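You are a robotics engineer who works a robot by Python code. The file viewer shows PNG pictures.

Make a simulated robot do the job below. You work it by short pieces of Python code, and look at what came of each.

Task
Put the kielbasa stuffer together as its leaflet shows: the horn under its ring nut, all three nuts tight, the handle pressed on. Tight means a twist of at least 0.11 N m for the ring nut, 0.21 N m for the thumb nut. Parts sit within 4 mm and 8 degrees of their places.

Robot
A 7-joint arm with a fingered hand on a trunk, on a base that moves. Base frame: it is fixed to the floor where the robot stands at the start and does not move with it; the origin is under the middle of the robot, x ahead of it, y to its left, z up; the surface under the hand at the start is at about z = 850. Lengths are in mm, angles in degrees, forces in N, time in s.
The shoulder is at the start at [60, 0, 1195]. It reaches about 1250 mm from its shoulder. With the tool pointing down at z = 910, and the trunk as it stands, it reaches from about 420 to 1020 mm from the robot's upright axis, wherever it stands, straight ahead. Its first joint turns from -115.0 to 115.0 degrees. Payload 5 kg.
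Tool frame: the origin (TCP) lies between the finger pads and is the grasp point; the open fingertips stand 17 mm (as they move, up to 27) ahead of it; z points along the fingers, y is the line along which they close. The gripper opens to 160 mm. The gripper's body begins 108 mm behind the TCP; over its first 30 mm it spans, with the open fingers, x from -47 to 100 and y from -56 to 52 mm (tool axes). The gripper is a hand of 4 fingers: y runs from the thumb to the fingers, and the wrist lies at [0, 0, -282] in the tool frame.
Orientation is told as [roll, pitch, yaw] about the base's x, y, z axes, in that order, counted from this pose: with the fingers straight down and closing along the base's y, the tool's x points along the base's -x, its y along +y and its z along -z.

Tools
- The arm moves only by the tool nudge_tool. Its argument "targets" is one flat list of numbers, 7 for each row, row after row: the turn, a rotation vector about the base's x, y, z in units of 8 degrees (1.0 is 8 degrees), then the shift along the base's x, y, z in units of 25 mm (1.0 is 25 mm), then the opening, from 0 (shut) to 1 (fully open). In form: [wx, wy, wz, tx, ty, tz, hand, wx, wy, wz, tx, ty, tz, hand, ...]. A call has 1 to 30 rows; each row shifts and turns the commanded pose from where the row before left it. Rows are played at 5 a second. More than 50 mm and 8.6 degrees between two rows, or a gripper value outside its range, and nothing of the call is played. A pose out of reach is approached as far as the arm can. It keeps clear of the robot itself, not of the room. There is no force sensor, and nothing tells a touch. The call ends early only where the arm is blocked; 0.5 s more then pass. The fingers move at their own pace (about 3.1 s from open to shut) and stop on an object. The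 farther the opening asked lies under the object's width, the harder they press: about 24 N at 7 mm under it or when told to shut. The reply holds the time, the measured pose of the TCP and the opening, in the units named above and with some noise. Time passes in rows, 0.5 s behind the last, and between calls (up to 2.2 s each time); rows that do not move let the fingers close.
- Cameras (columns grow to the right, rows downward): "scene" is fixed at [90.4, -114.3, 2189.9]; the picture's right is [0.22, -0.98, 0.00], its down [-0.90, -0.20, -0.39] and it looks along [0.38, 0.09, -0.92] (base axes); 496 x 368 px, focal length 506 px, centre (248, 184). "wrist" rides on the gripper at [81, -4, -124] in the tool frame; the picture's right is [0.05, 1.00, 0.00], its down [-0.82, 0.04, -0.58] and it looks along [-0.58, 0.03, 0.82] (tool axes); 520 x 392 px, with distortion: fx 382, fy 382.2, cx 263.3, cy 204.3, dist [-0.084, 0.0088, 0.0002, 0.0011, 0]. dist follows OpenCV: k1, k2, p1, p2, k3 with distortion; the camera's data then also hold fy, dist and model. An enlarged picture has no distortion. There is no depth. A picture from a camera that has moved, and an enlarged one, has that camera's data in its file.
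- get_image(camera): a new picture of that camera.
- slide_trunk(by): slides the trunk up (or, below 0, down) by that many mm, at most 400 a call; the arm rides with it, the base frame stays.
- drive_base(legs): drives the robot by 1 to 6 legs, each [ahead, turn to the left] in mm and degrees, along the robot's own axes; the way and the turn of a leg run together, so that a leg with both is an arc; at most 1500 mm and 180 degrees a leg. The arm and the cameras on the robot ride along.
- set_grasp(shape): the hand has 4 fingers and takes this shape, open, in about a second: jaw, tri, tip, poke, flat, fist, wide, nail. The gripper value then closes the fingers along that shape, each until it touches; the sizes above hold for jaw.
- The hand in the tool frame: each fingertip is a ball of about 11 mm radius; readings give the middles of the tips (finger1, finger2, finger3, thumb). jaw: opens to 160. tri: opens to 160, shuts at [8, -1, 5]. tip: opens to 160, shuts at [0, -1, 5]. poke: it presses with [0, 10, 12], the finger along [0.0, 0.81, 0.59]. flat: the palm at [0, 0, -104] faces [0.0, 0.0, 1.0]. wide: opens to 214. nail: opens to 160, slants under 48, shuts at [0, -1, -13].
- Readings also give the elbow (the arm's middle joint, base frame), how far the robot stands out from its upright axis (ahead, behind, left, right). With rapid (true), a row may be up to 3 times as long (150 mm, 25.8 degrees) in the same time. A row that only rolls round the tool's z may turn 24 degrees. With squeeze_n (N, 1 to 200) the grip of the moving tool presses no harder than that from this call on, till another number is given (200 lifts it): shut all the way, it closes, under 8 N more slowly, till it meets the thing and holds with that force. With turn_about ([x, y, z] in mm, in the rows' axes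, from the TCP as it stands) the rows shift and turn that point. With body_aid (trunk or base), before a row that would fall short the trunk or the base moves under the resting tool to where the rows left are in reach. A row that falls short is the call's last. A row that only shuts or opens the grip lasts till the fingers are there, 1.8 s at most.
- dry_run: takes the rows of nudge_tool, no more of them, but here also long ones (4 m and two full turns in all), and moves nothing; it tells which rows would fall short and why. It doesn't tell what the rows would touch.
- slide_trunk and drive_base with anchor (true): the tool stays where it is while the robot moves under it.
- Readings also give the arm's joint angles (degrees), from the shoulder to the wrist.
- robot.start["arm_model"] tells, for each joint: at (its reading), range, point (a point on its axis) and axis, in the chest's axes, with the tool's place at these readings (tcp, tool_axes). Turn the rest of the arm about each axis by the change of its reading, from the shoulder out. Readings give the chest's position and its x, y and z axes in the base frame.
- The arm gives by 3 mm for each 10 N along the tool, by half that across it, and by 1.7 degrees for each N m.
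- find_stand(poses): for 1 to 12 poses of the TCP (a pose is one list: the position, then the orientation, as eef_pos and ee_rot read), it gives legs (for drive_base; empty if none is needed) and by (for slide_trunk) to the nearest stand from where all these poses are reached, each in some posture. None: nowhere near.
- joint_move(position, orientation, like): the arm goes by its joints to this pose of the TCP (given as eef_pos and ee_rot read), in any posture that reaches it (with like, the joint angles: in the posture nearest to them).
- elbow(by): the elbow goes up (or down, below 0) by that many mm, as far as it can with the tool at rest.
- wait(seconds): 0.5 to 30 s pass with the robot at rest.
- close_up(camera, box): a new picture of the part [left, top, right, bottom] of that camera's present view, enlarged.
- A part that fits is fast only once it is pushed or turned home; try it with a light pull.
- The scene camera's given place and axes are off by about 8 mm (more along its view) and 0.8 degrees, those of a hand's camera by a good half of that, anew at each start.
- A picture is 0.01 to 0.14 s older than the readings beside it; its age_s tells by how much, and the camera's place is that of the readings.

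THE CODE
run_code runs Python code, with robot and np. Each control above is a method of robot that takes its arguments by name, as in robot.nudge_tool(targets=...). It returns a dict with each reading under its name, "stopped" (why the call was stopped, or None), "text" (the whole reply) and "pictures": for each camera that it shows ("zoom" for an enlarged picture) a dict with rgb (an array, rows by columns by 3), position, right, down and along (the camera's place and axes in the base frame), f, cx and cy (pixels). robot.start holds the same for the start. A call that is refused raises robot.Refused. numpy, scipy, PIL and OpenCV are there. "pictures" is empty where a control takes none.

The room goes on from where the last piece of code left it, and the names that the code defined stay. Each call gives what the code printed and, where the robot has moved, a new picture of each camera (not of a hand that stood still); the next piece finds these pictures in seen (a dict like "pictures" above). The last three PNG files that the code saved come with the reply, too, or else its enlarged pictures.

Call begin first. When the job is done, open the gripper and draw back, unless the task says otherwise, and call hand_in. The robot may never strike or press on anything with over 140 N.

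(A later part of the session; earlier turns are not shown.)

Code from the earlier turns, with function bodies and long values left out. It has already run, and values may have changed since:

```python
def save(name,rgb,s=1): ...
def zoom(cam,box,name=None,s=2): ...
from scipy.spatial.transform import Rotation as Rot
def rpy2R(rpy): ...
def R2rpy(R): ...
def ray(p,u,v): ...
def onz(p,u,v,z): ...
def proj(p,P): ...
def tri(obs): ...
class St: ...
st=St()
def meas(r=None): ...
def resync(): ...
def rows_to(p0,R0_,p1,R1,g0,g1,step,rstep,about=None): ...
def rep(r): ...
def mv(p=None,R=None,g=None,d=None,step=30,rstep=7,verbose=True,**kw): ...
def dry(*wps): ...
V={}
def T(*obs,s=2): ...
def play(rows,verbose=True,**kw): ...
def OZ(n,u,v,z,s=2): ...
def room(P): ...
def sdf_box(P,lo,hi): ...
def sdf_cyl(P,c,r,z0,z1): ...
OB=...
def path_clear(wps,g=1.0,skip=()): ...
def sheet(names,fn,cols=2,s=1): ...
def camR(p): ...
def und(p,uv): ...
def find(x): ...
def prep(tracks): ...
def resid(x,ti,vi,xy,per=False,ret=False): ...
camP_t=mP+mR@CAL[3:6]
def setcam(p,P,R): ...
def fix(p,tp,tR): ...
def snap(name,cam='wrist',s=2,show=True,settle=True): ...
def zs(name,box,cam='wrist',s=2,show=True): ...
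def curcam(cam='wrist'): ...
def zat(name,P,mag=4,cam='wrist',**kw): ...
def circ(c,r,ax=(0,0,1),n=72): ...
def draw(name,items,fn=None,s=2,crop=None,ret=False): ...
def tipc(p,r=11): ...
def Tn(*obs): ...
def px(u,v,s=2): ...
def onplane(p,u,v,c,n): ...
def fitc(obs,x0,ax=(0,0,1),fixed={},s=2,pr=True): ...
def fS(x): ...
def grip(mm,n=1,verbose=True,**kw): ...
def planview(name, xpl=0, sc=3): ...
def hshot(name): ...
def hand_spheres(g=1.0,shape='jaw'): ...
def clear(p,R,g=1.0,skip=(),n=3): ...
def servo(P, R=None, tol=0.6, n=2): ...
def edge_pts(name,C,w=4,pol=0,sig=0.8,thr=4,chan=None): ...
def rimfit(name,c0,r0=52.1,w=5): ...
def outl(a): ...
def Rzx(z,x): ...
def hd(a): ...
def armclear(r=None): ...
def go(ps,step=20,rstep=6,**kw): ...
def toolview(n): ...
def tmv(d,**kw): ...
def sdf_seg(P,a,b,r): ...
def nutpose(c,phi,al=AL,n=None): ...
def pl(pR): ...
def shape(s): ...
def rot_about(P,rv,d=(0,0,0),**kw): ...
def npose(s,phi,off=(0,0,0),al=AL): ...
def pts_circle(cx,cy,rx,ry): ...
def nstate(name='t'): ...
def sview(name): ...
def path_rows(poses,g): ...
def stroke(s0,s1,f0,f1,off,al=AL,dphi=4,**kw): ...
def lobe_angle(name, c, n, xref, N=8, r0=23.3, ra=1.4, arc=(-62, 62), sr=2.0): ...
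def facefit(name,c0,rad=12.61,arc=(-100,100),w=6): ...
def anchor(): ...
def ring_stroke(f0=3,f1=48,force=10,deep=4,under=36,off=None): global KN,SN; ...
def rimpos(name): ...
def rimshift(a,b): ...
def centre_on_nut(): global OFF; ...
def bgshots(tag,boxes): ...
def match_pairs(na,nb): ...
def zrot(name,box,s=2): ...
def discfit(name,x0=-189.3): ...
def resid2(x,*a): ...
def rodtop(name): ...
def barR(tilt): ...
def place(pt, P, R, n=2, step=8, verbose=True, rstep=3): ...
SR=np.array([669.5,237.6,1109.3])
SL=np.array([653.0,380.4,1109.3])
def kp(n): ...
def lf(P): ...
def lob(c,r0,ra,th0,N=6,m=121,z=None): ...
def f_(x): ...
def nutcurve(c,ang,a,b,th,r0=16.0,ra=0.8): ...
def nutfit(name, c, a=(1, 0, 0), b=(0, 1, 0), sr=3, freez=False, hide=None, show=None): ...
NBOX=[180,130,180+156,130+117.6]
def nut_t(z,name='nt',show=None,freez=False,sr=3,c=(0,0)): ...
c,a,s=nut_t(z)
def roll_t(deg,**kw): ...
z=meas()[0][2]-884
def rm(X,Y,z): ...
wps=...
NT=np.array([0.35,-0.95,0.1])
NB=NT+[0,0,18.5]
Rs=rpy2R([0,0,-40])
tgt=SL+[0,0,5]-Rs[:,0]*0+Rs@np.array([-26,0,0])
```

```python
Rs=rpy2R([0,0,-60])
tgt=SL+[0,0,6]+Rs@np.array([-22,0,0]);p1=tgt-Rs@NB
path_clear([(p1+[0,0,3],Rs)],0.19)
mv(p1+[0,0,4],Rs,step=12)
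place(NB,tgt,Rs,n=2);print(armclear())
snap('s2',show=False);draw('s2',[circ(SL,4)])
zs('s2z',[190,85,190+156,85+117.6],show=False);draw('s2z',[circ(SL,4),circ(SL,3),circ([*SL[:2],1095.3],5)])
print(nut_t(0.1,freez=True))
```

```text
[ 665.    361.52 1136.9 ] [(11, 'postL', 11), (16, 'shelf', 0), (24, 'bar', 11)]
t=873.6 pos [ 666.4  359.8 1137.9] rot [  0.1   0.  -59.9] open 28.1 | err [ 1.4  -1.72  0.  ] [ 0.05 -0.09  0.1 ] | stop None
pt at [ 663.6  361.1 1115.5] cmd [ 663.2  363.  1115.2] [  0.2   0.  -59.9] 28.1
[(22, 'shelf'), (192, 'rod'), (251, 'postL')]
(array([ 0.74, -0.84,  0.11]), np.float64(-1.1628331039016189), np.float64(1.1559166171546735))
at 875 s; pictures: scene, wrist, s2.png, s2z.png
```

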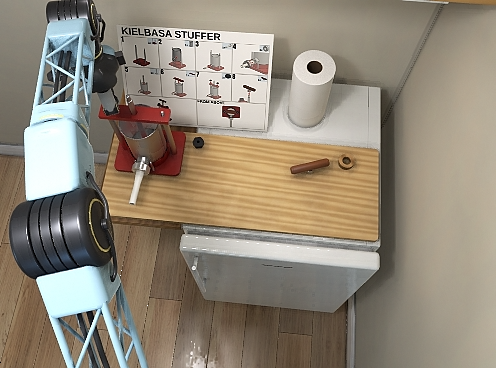

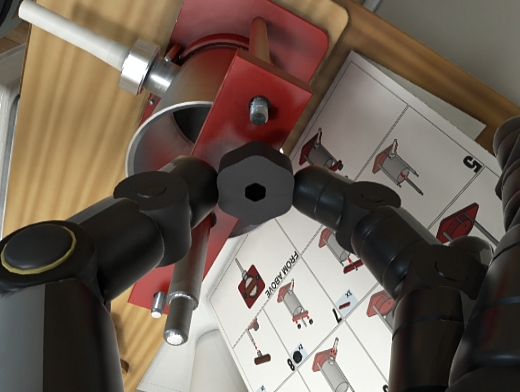

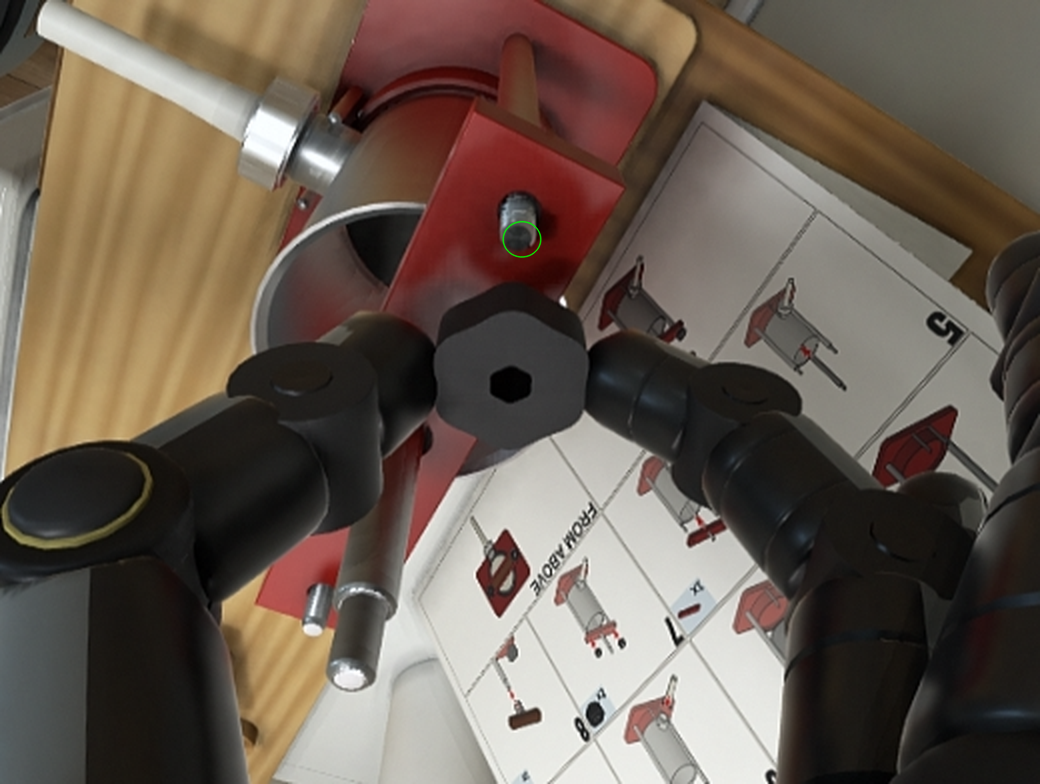

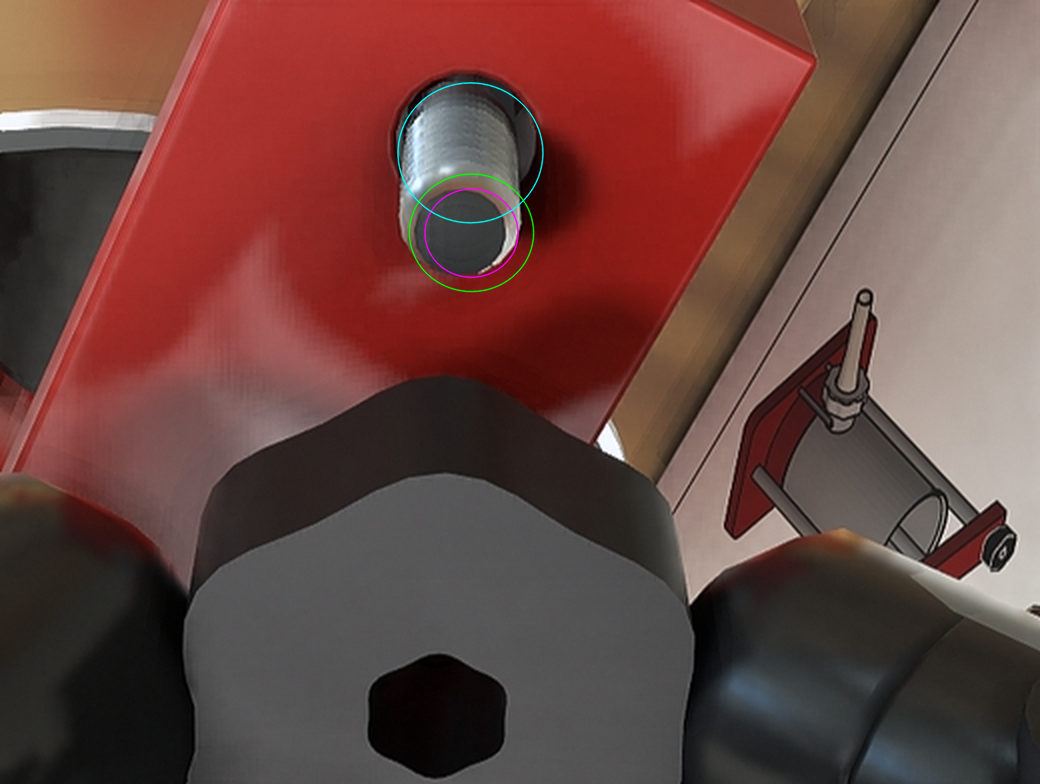

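```python
tp,tR=meas();tv=toolview('s2z');NT=np.array([0.65,-0.87,0.1]);NB=NT+[0,0,18.5]
q=OZ(tv,461,232,tp[2]-1109.3);print(q,tp+tR@q,OZ('s2z',461,232,1109.3),T(('s2z',461,232),('s1',851,412)),T(('s2z',461,232),('b8l',524,197)))
SLm=tp+tR@q
Rs=rpy2R([0,0,-35])
place(NB,SLm+[0,0,5],rpy2R([0,0,-60]),n=1,step=6)
place(NB,SLm+[0,0,3],Rs,n=3,rstep=6)
def zlog(tag=''):
    st.last=robot.wait(seconds=0.5);tp,tR=meas();c,a,s=nut_t(0.1,freez=True,sr=2)
    print(tag,'cmd z %.1f meas'%st.p[2],tp,'nut bottom',np.round(tp+tR@NB,1),'in hand',np.round(c,2),'%.1f'%a,st.last['opening']);return c,a
zlog()
for i in range(3):
    mv(d=[0,0,-2],step=1,verbose=False);zlog()
snap('s3');nut_t(0.1,show='s3z')
```

```text
[22.1  -0.53 24.7 ] [ 653.03  380.1  1109.3 ] [ 652.42  380.11 1109.3 ] (array([ 652.69,  379.99, 1108.2 ]), [0.25, 0.25]) (array([ 652.42,  380.55, 1110.81]), [0.34, 0.34])
pt at [ 653.6  379.8 1113.7] cmd [ 652.8  381.6 1114.2] [  0.2   0.  -59.9] 28.1
pt at [ 652.   380.3 1112. ] cmd [ 652.6  382.  1111.9] [ -0.   -0.1 -34.8] 27.6
 cmd z 1130.5 meas [ 653.   380.6 1130.6] nut bottom [ 652.   380.2 1112. ] in hand [ 0.91 -0.72  0.12] -1.5 27.6
 cmd z 1128.5 meas [ 654.4  381.5 1127.6] nut bottom [ 653.4  381.1 1109. ] in hand [ 0.91 -0.72  0.14] -1.4 27.6
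 cmd z 1126.5 meas [ 654.   381.1 1126.8] nut bottom [ 653.   380.7 1108.2] in hand [ 0.9  -0.72  0.15] -1.3 27.6
 cmd z 1124.5 meas [ 654.1  380.3 1125. ] nut bottom [ 653.1  379.9 1106.4] in hand [ 1.02 -0.72 -0.02] -1.3 27.6
at 884 s; pictures: scene, wrist, s3.png, s3z.png
```

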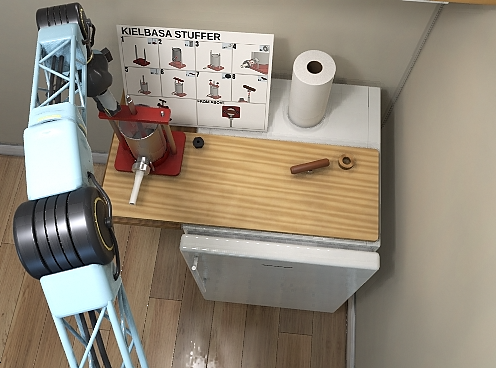

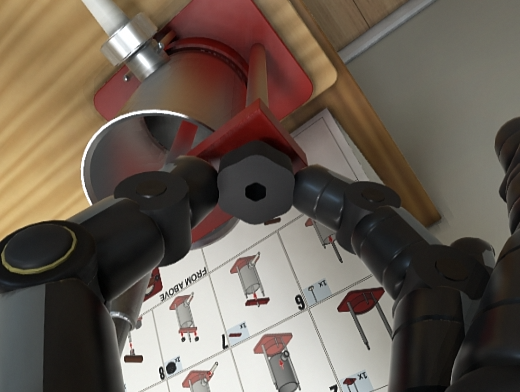

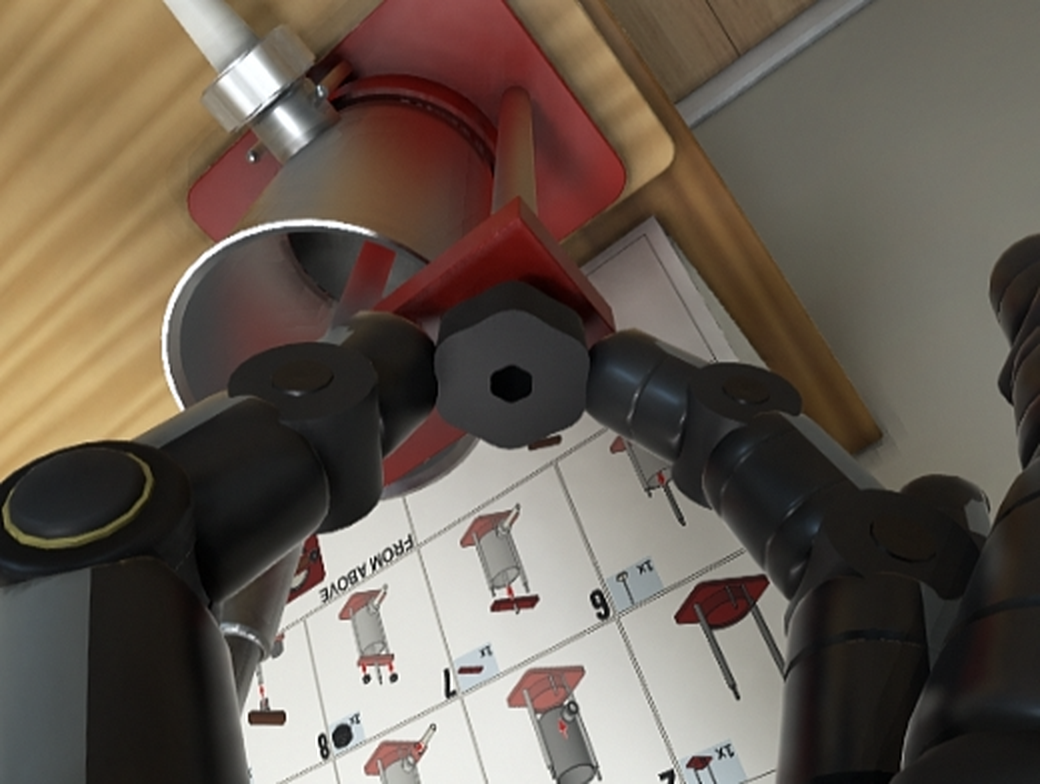

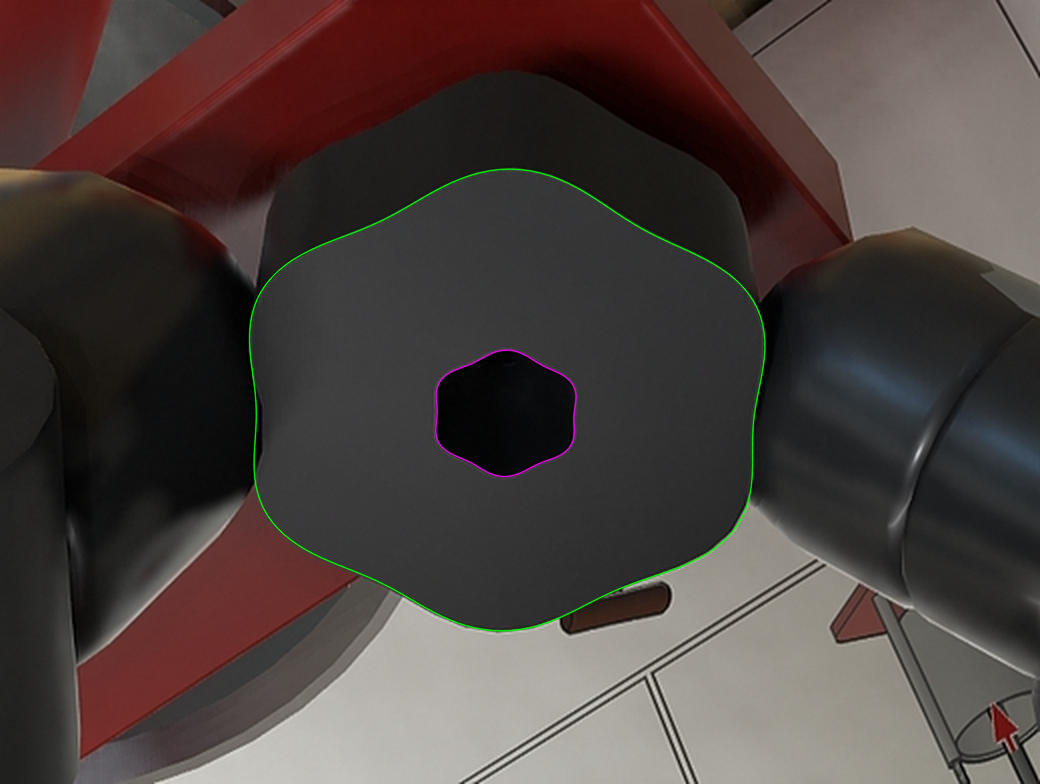

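```python
for i in range(3):
    mv(d=[0,0,-1.5],step=1,verbose=False);c,a=zlog()
    if meas()[0][2]-st.p[2]>2.0 or c[2]<-0.8: break
nut_t(0.1,show='s3z')
zs('s3s',[85,85,85+83,85+61.5],'scene')
```

```text
cmd z 1123.0 meas [ 654.3  381.1 1123.1] nut bottom [ 653.3  380.7 1104.5] in hand [ 1.28 -0.75 -0.39] -1.4 27.6
 cmd z 1121.5 meas [ 654.9  381.3 1121.3] nut bottom [ 653.9  380.9 1102.7] in hand [ 1.52 -0.78 -0.74] -1.5 27.6
 cmd z 1120.0 meas [ 654.   380.2 1119.8] nut bottom [ 653.   379.9 1101.2] in hand [ 0.6  -0.73  0.69] -1.2 27.4
at 888 s; pictures: scene, wrist, s3z.png, s3s.png
```

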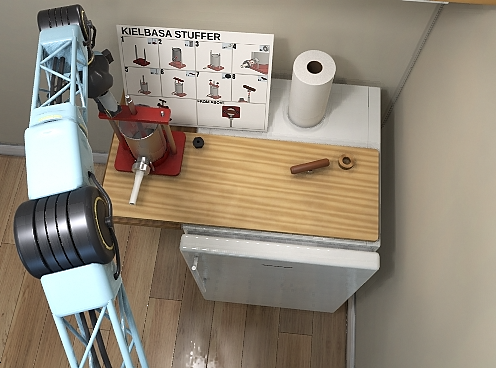

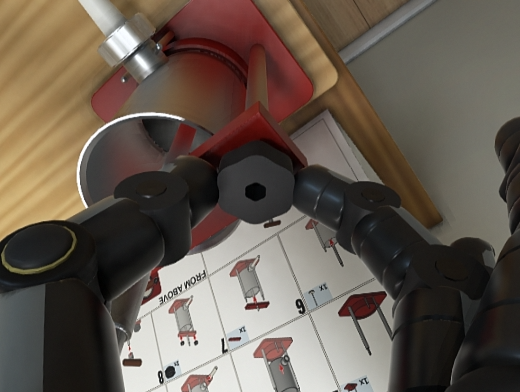

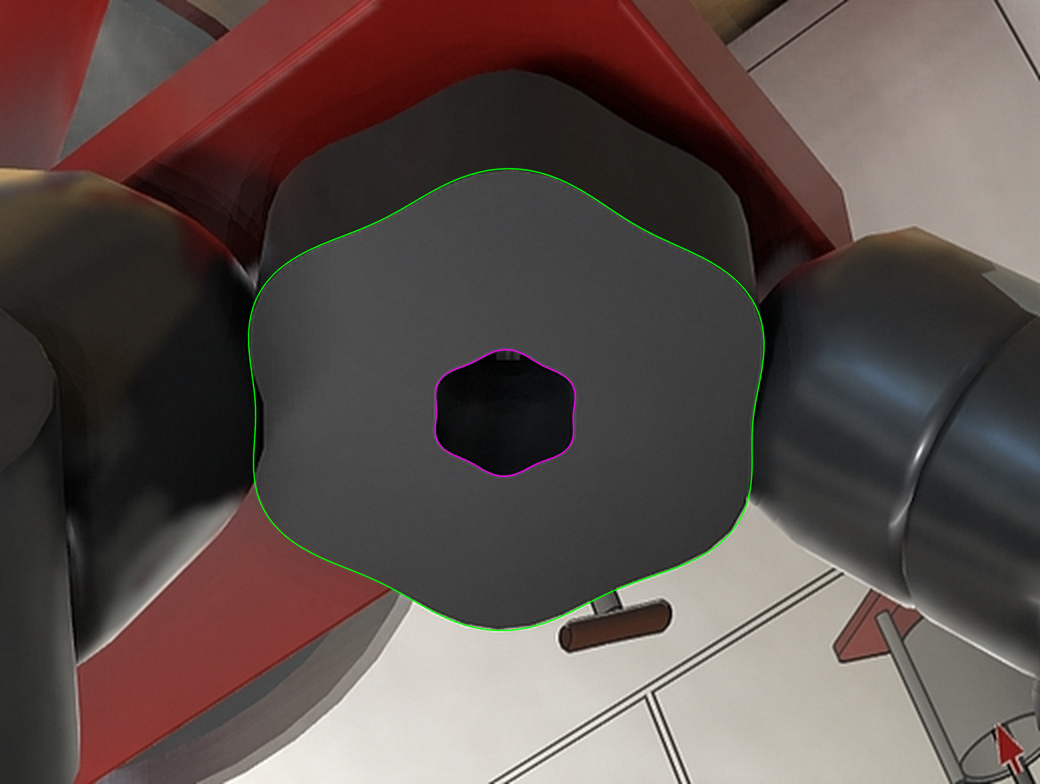

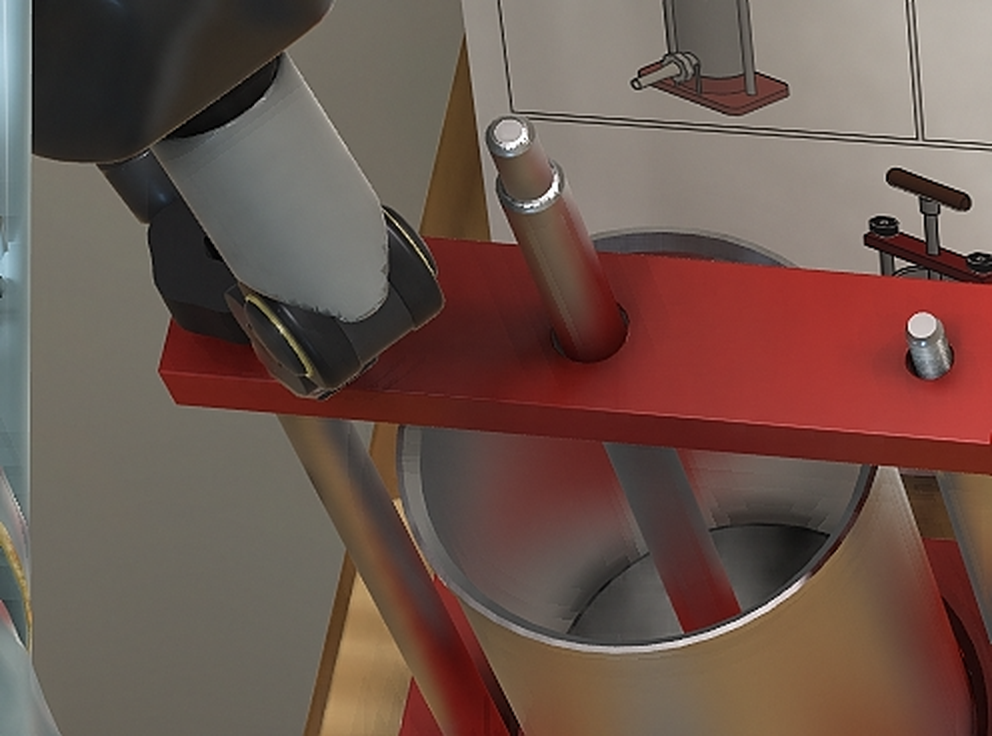

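```python
def zlog(tag='',z=0.1):
    st.last=robot.wait(seconds=0.5);c,a,s=nut_t(z,sr=2.25);tp,tR=meas();tq=V['nt']['position']-tR@camP_t
    print(tag,'cmd z %.1f meas'%st.p[2],tp,'cam-z %.1f'%tq[2],'in hand',np.round(c[:2],2),'%.1f'%a,st.last['opening']);return c,a
c0,a0=zlog()
for i in range(5):
    mv(d=[0,0,-1.0],step=1,verbose=False);c,a=zlog()
    if meas()[0][2]-st.p[2]>1.9 or abs(c[0]-c0[0])>0.5: break
nut_t(0.1,show='s3z')
```

```text
cmd z 1120.0 meas [ 654.   380.2 1119.8] cam-z 1119.1 in hand [ 0.96 -0.77] -1.5 27.1
 cmd z 1119.0 meas [ 654.1  380.3 1119.6] cam-z 1118.8 in hand [ 0.9  -0.89] -1.4 27.1
 cmd z 1118.0 meas [ 654.4  379.8 1119.1] cam-z 1117.8 in hand [ 0.39 -0.54] -1.3 27.1
at 890 s; pictures: scene, wrist, s3z.png
```

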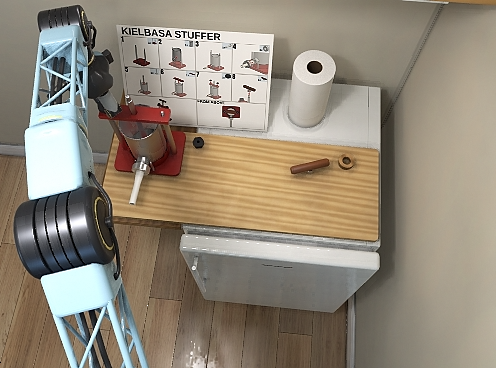

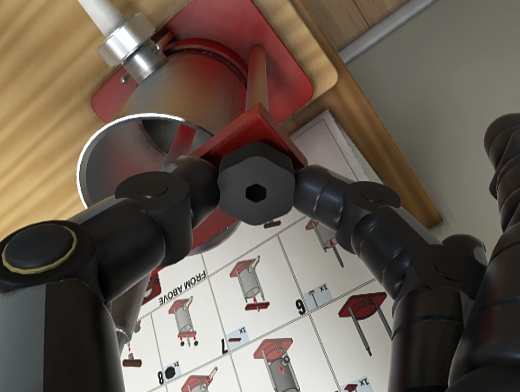

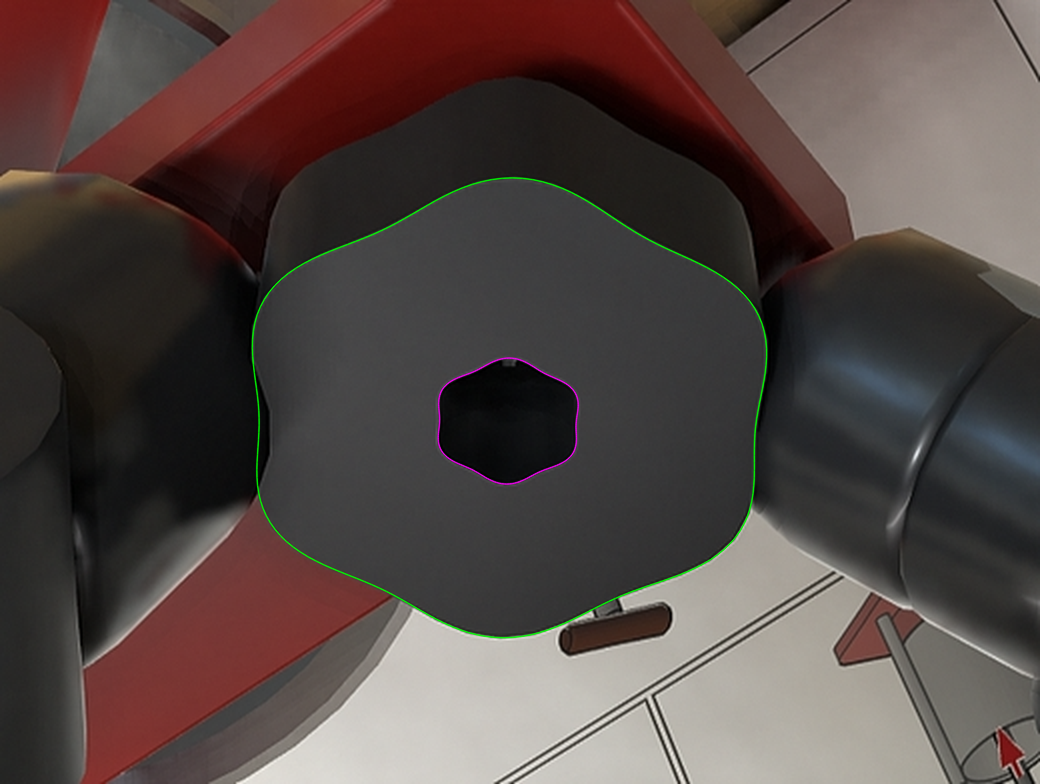

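```python
NT=np.array([0.9,-0.7,0.1])
def psi(): return R2rpy(st.R)[2]
def turn(deg,dz=0,pt=None,per=8):
    pt=NT if pt is None else pt
    n=int(np.ceil(abs(deg)/per));P=st.p+st.R@pt;ps=[]
    for i in range(1,n+1):
        R=Rot.from_rotvec([0,0,deg*i/n],degrees=True).as_matrix()@st.R;ps.append((P+[0,0,dz*i/n]-R@pt,R))
    return play(path_rows(ps,st.g),False)
for i in range(4):
    r=turn(-20,-0.17,per=5);zlog('psi %.0f'%psi())
    if r['stopped']: break
print('pull')
for i in range(2):
    mv(d=[0,0,1.8],step=1,verbose=False);zlog()
mv(d=[0,0,-2.2],step=1,verbose=False);zlog()
nut_t(0.1,show='s3z')
```

```text
psi -55 cmd z 1117.8 meas [ 654.4  379.3 1119.1] cam-z 1118.1 in hand [ 0.56 -0.75] -2.9 27.8
psi -75 cmd z 1117.6 meas [ 652.7  379.6 1117.7] cam-z 1117.6 in hand [ 0.69 -0.47] -3.4 27.2
psi -95 cmd z 1117.5 meas [ 652.7  379.4 1117.6] cam-z 1117.9 in hand [ 0.65 -0.97] -3.9 27.9
psi -115 cmd z 1117.3 meas [ 652.   378.7 1117.1] cam-z 1117.2 in hand [ 0.57 -0.95] -4.9 27.4
pull
 cmd z 1119.1 meas [ 652.   378.7 1117.6] cam-z 1117.7 in hand [ 0.87 -0.96] -5.0 27.4
 cmd z 1120.9 meas [ 652.4  379.4 1118. ] cam-z 1117.6 in hand [ 1.08 -1.04] -5.1 27.4
 cmd z 1118.7 meas [ 652.4  379.4 1117.7] cam-z 1117.3 in hand [ 0.85 -1.07] -5.0 27.4
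at 901 s; pictures: scene, wrist, s3z.png
```

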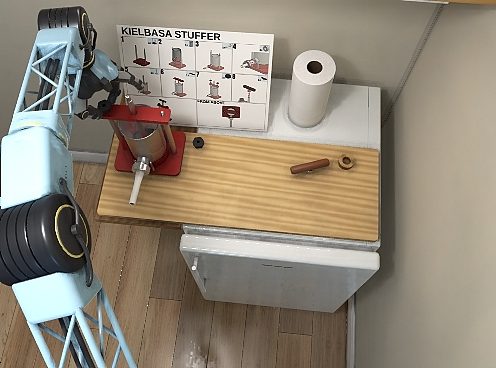

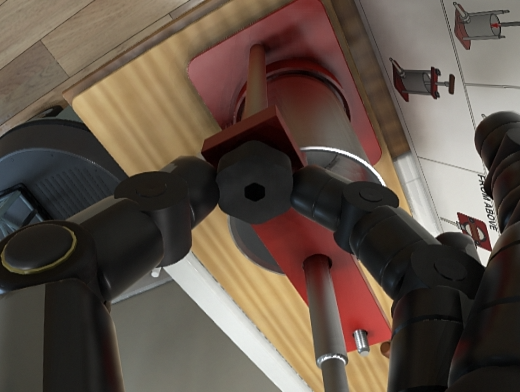

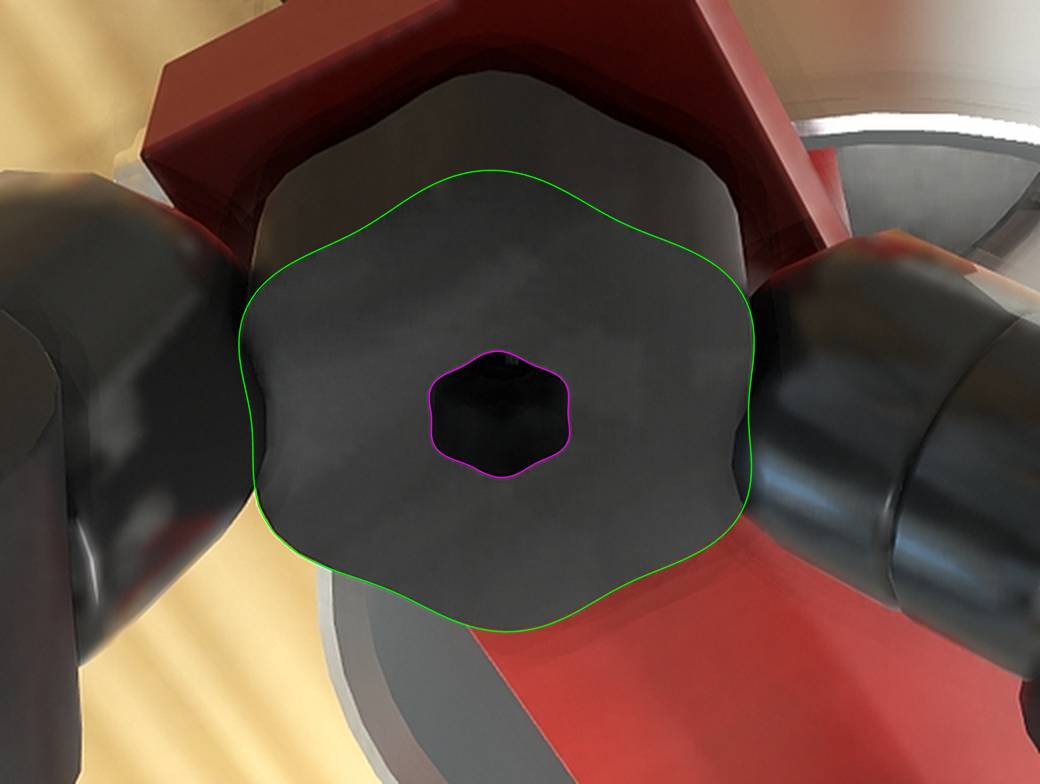

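```python
ZN=1117.4;PITCH=3.0;NLOG=[];TOT=80-4
def look(show=None,sr=3):
    zs('nt',NBOX,show=False);tp,tR=meas();z=0.5*(tp[2]+(V['nt']['position']-tR@camP_t)[2])-ZN
    c,a,s=nutfit(toolview('nt'),[0,-0.8,z],show=show,hide=25,sr=sr);return c,a,s
def regrip(back,force=10,lead=2,up=0.8):
    grip(42,3,verbose=False)
    r=turn(back,pt=np.array([0,-0.8,0]),per=15)
    if r['stopped']: raise Exception('stopped')
    anchor()
    for it in range(3):
        st.last=robot.wait(seconds=0.5);c,a,s=look()
        d=np.array([c[0]-0.0,c[1]+0.8,c[2]-up]);da=a-lead
        if it and abs(d[0])<0.45 and abs(d[1])<0.7 and abs(d[2])<0.8 and abs(da)<1.5: break
        if it==2: break
        mv(st.p+st.R@d*0.9,st.R@Rot.from_rotvec([0,0,da],degrees=True).as_matrix(),verbose=False)
    free=(np.round(c,1),round(a,1))
    grip(23,4,verbose=False,squeeze_n=4);grip(23,3,verbose=False,squeeze_n=force)
    c,a,s=look();return free,c,a
def nut_stroke(back=60,deg=60,force=10,seg=15,lag=7):
    global ZN,TOT
    free,c,a0=regrip(back,force);A=[round(a0,1)];p0_=psi();Z=[]
    pt=np.array([c[0],c[1],0]);done=0
    for j in range(int(round(deg/seg))):
        r=turn(-seg,-PITCH*seg/360,pt=pt,per=5);ZN-=PITCH*seg/360;done+=seg
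        c1,a,s=look();A.append(round(a,1));Z.append(meas()[0][2])
        if r['stopped'] or a<a0-lag: break
    TOT+=done+(a-a0)
    print('psi %.0f->%.0f'%(p0_,psi()),'free',free,'held',np.round(c,1),np.round(c1,1),'ang',[float(x) for x in A],'ZN %.1f z %.1f cmd %.1f'%(ZN,np.mean(Z),st.p[2]),'open',st.last['opening'],'tot %.0f'%TOT,r['stopped'])
    return a-a0,done,r
d,done,r=nut_stroke(65)
look('s4z');snap('s4')
```

```text
psi -47->-107 free (array([ 0. , -0.4,  0.9]), np.float64(2.0)) held [ 0.9 -0.7 -0.8] [-0.  -0.8  0.7] ang [1.9, 1.8, 1.8, 1.8, 1.5] ZN 1116.9 z 1117.4 cmd 1117.3 open 26.5 tot 136 None
at 914 s; pictures: scene, wrist, s4z.png, s4.png
```

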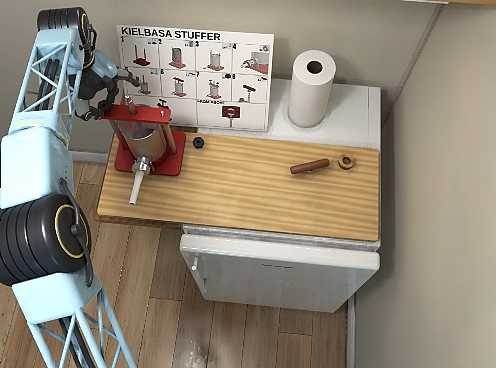

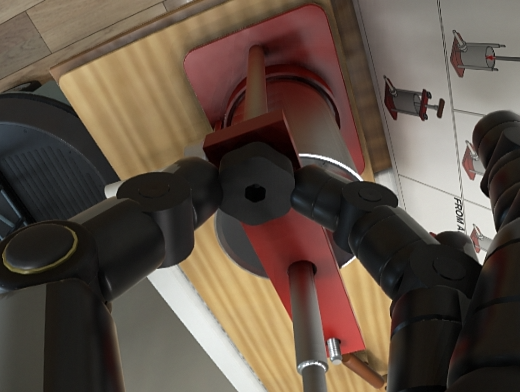

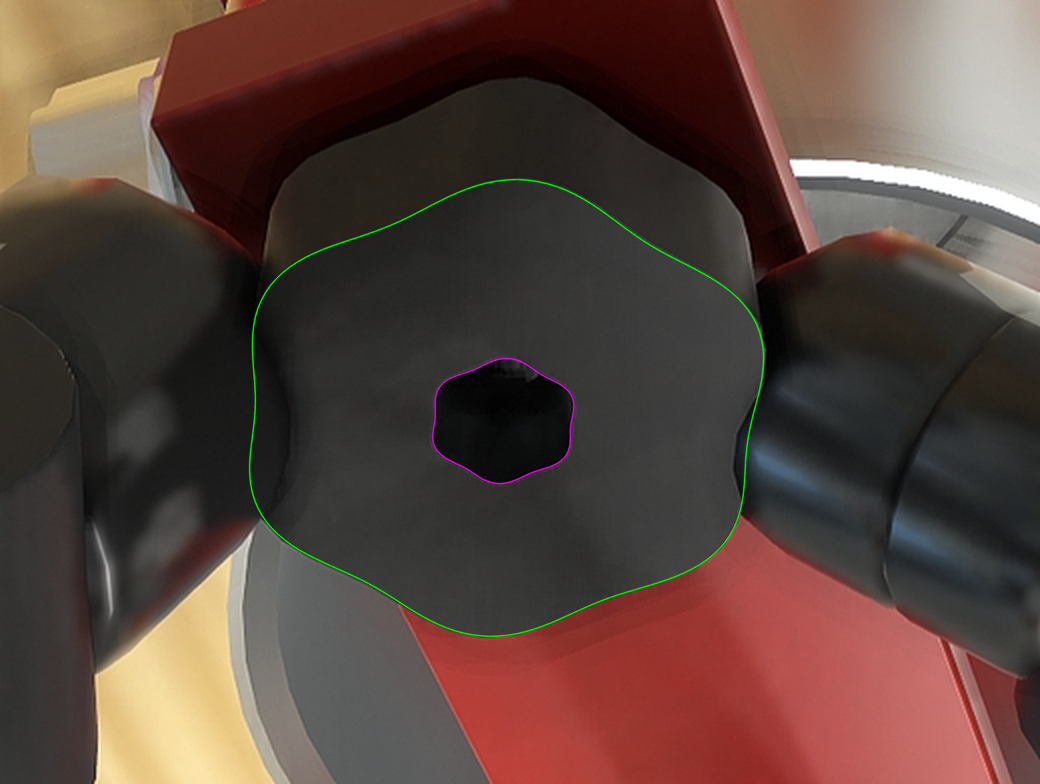

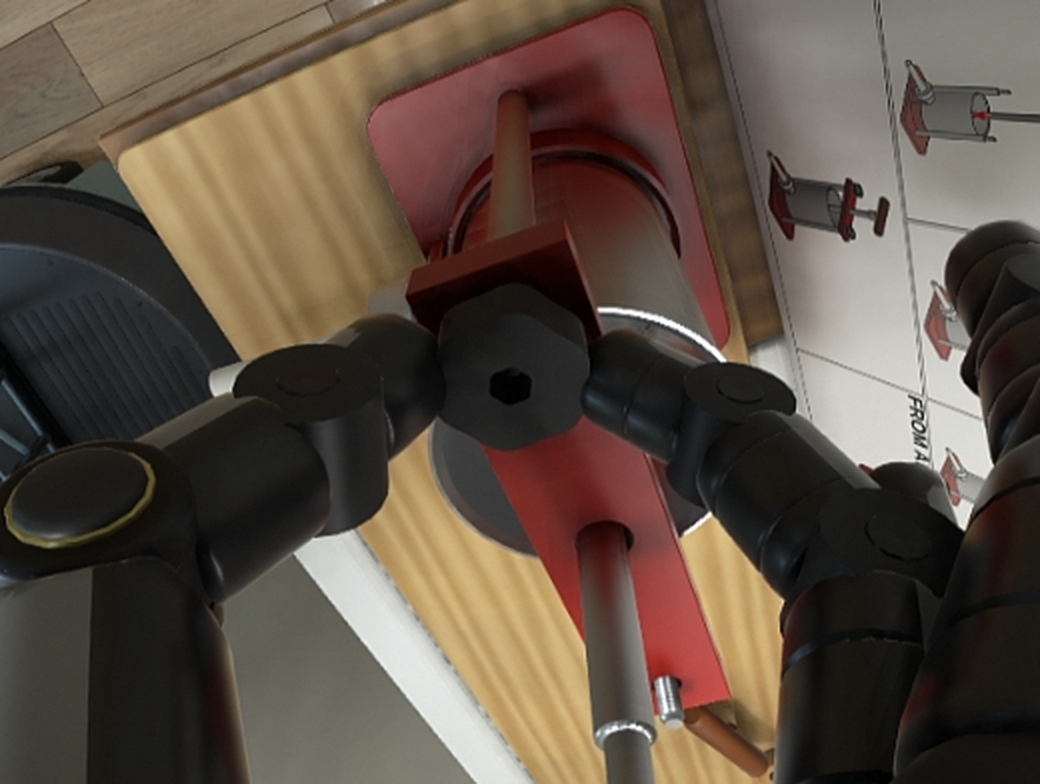

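```python
for k in range(5):
    d,done,r=nut_stroke(60)
    if d<-4 or r['stopped'] or not -115<psi()<-30: break
look('s4z');snap('s4');zs('s4s',[85,85,85+83,85+61.5],'scene')
```

```text
psi -47->-107 free (array([-0.1, -1. ,  1.6]), np.float64(2.2)) held [ 0.6 -1.  -0.1] [-0.3 -1.3  0.9] ang [1.8, 0.1, 0.4, -0.1, -0.6] ZN 1116.4 z 1118.2 cmd 1117.0 open 26.5 tot 193 None
psi -45->-105 free (array([-0. , -0.5,  1.3]), np.float64(2.1)) held [ 0.  -0.6  0.8] [-0.1 -1.1  1. ] ang [1.9, 1.6, 1.7, 1.7, 1.2] ZN 1115.9 z 1117.1 cmd 1115.9 open 26.0 tot 253 None
psi -44->-104 free (array([-0.2, -1.1,  0.7]), np.float64(2.5)) held [ 0.2 -1.1 -0.3] [-0.7 -1.8  1.6] ang [2.4, 2.1, 2.5, -0.1, -0.2] ZN 1115.4 z 1116.4 cmd 1115.8 open 24.5 tot 310 None
psi -44->-104 free (array([ 0.1, -0.3,  1. ]), np.float64(2.2)) held [ 0.1 -0.5  0.5] [-0.6 -1.4  0.9] ang [1.6, 0.3, 0.6, -0.1, -0.9] ZN 1114.9 z 1116.0 cmd 1115.6 open 27.1 tot 368 None
psi -41->-101 free (array([-0.3, -1. ,  0.3]), np.float64(1.8)) held [-0.  -0.9  0.1] [-0.6 -1.5  0.7] ang [1.7, 2.2, 5.3, 3.9, 3.6] ZN 1114.4 z 1115.2 cmd 1114.8 open 26.2 tot 429 None
at 978 s; pictures: scene, wrist, s4z.png, s4.png, s4s.png
```

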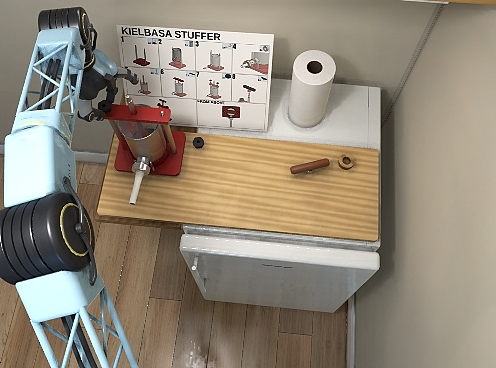

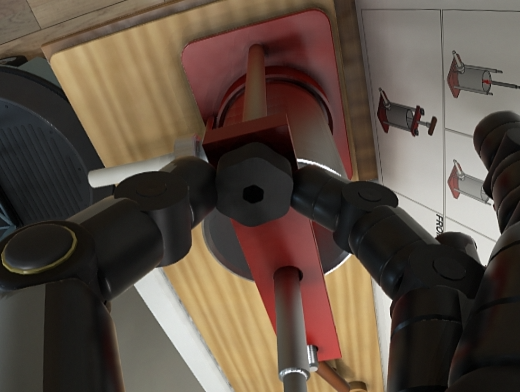

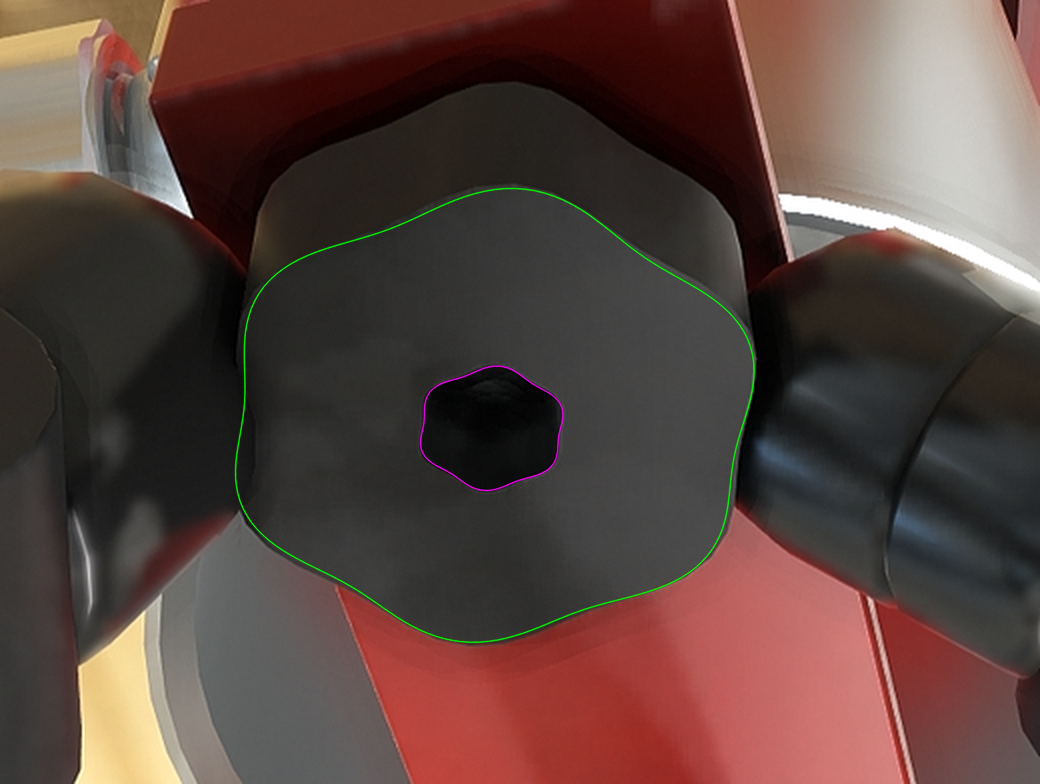

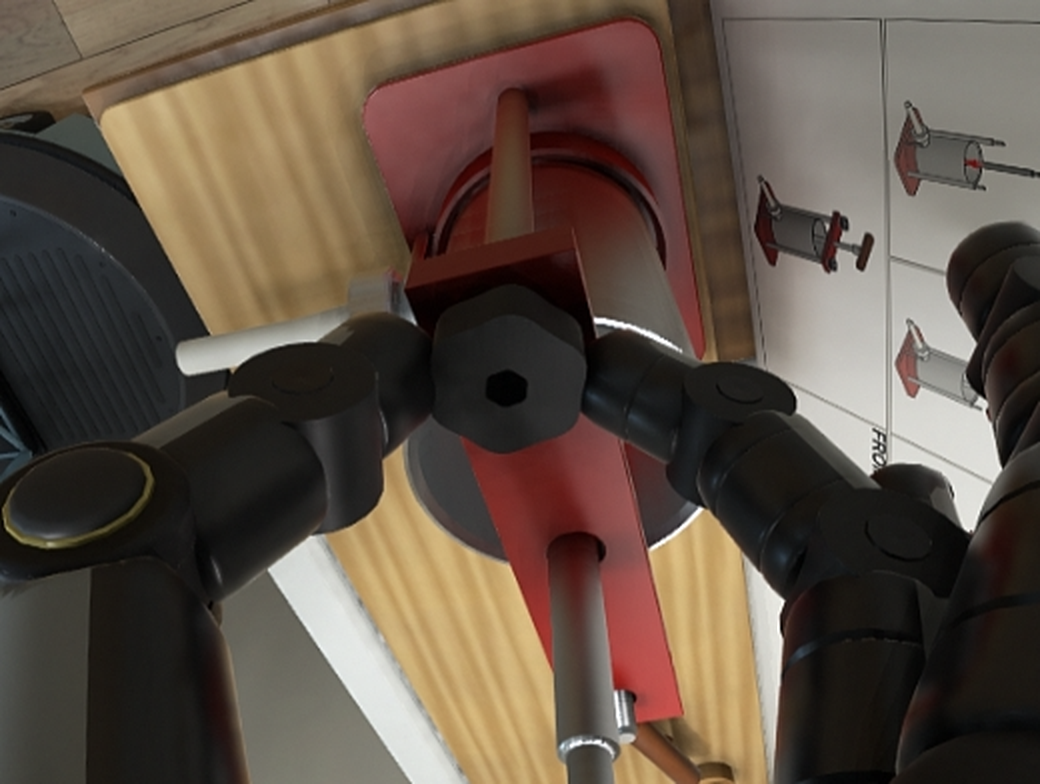

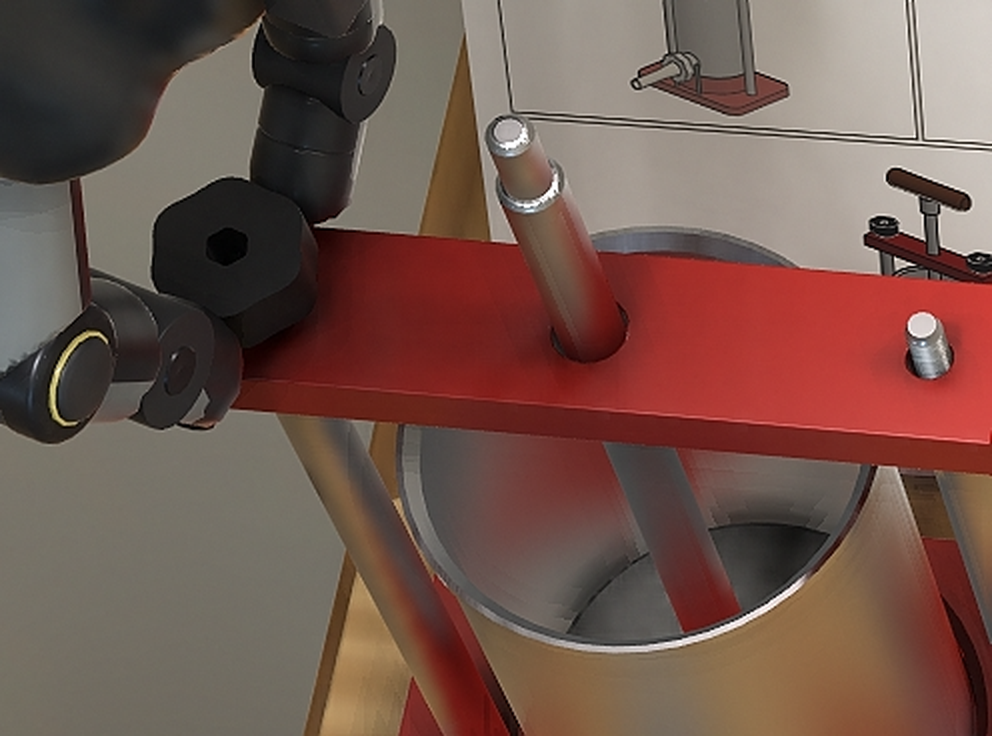

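```python
def nut_height(axis,n=2):
    out=[]
    for i in range(n):
        st.last=robot.wait(seconds=0.5);zs('nt',NBOX,show=False);tp,tR=meas()
        c,a,s=nutfit('nt',[*axis[:2],ZN],a=tR[:,0],b=tR[:,1],hide=25,sr=3)
        cam=V['nt']['position'];d=c-cam;t=((axis[:2]-cam[:2])@d[:2])/(d[:2]@d[:2]);P=cam+t*d
        c2,a2,s2=nutfit('nt',c,a=tR[:,0],b=tR[:,1],hide=25,sr=1.5,freez=True)
        out.append((round(P[2],1),np.round(P[:2]-axis[:2],1),round(c2[2],1)))
    return out
AX=np.array([652.7,380.1,0])
print(nut_height(AX))
for z in (1114,1116,1118): print(z,OZ('s4s',227,246,z))
print(OZ('s4s',922,325,1109.3),SR)
```

```text
[(np.float64(1117.0), array([-0.8,  0.1]), np.float64(1116.5)), (np.float64(1117.0), array([-0.8,  0.1]), np.float64(1116.5))]
1114 [ 654.23  382.96 1114.  ]
1116 [ 653.18  382.04 1116.  ]
1118 [ 652.14  381.13 1118.  ]
[ 669.19  238.4  1109.3 ] [ 669.5  237.6 1109.3]
at 979 s; pictures: scene, wrist, 1512_zoom.png, 1514_zoom.png
```

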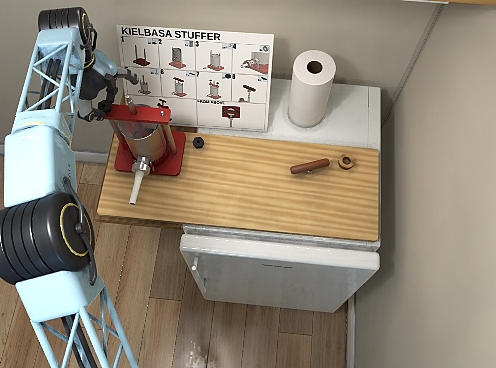

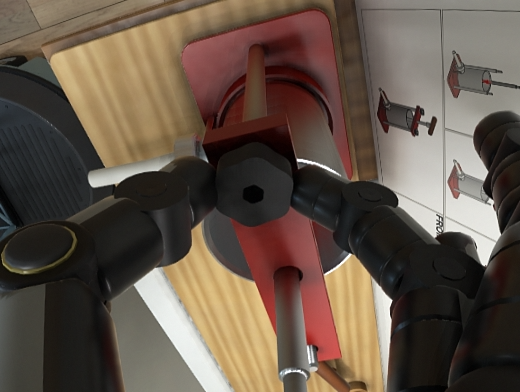

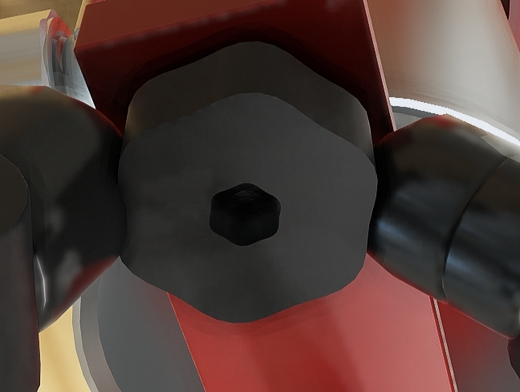

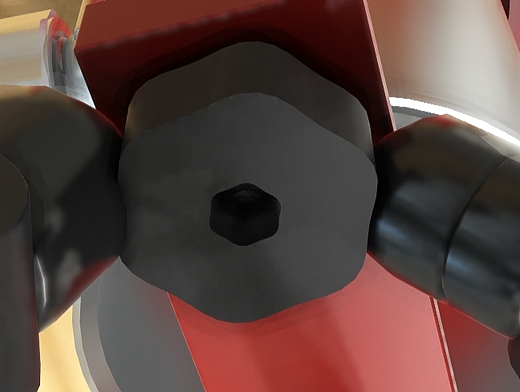

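```python
ZN=1116.6;PITCH=1.8
for k in range(6):
    d,done,r=nut_stroke(60)
    if k%2==1: print(nut_height(AX,1))
    if d<-4 or r['stopped'] or not -115<psi()<-30: break
look('s4z');zs('s5s',[85,85,85+83,85+61.5],'scene')
```

```text
psi -42->-102 free (array([ 0.2, -0.1,  0.7]), np.float64(2.4)) held [ 0.2 -0.2  0.3] [-0.2 -0.7  0.7] ang [2.4, 2.3, 2.2, 2.1, 2.1] ZN 1116.3 z 1117.0 cmd 1116.9 open 26.5 tot 489 None
psi -42->-102 free (array([-0.4, -0.7,  1. ]), np.float64(1.8)) held [-0.3 -0.3  0.7] [-0.3 -0.2  0.3] ang [1.4, -0.1, 0.0, -0.2, -0.5] ZN 1116.0 z 1116.8 cmd 1116.4 open 25.7 tot 547 None
[(np.float64(1115.9), array([-0.4,  0.1]), np.float64(1116.0))]
psi -40->-100 free (array([-0. , -0.7,  1.2]), np.float64(1.7)) held [ 0.2 -0.3  1.1] [-0.5 -0.9  1.5] ang [1.7, 1.1, 1.3, 1.2, 1.2] ZN 1115.7 z 1116.9 cmd 1115.8 open 27.0 tot 607 None
psi -39->-99 free (array([ 0.1, -0.3,  1.2]), np.float64(2.0)) held [-0.2  0.   1.1] [ 0.1 -0.5  0.7] ang [2.0, 1.8, 1.8, 1.8, 2.0] ZN 1115.4 z 1116.9 cmd 1116.8 open 25.9 tot 667 None
[(np.float64(1115.2), array([-0.4,  0. ]), np.float64(1115.4))]
psi -39->-99 free (array([ 0.5, -1.1,  0.6]), np.float64(1.9)) held [ 0.5 -0.6  0.5] [ 0.1 -1.5  0.5] ang [1.3, -0.0, -0.2, -0.6, -0.8] ZN 1115.1 z 1115.9 cmd 1115.8 open 25.4 tot 725 None
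psi -36->-96 free (array([ 0.5, -0.6,  0.5]), np.float64(1.9)) held [ 0.7 -0.3  0.2] [ 0.4 -0.6  0.8] ang [1.8, 1.1, 1.2, 1.1, 1.2] ZN 1114.8 z 1115.9 cmd 1115.1 open 26.3 tot 784 None
[(np.float64(1115.0), array([-0.5,  0. ]), np.float64(1115.0))]
at 1059 s; pictures: scene, wrist, s4z.png, s5s.png
```

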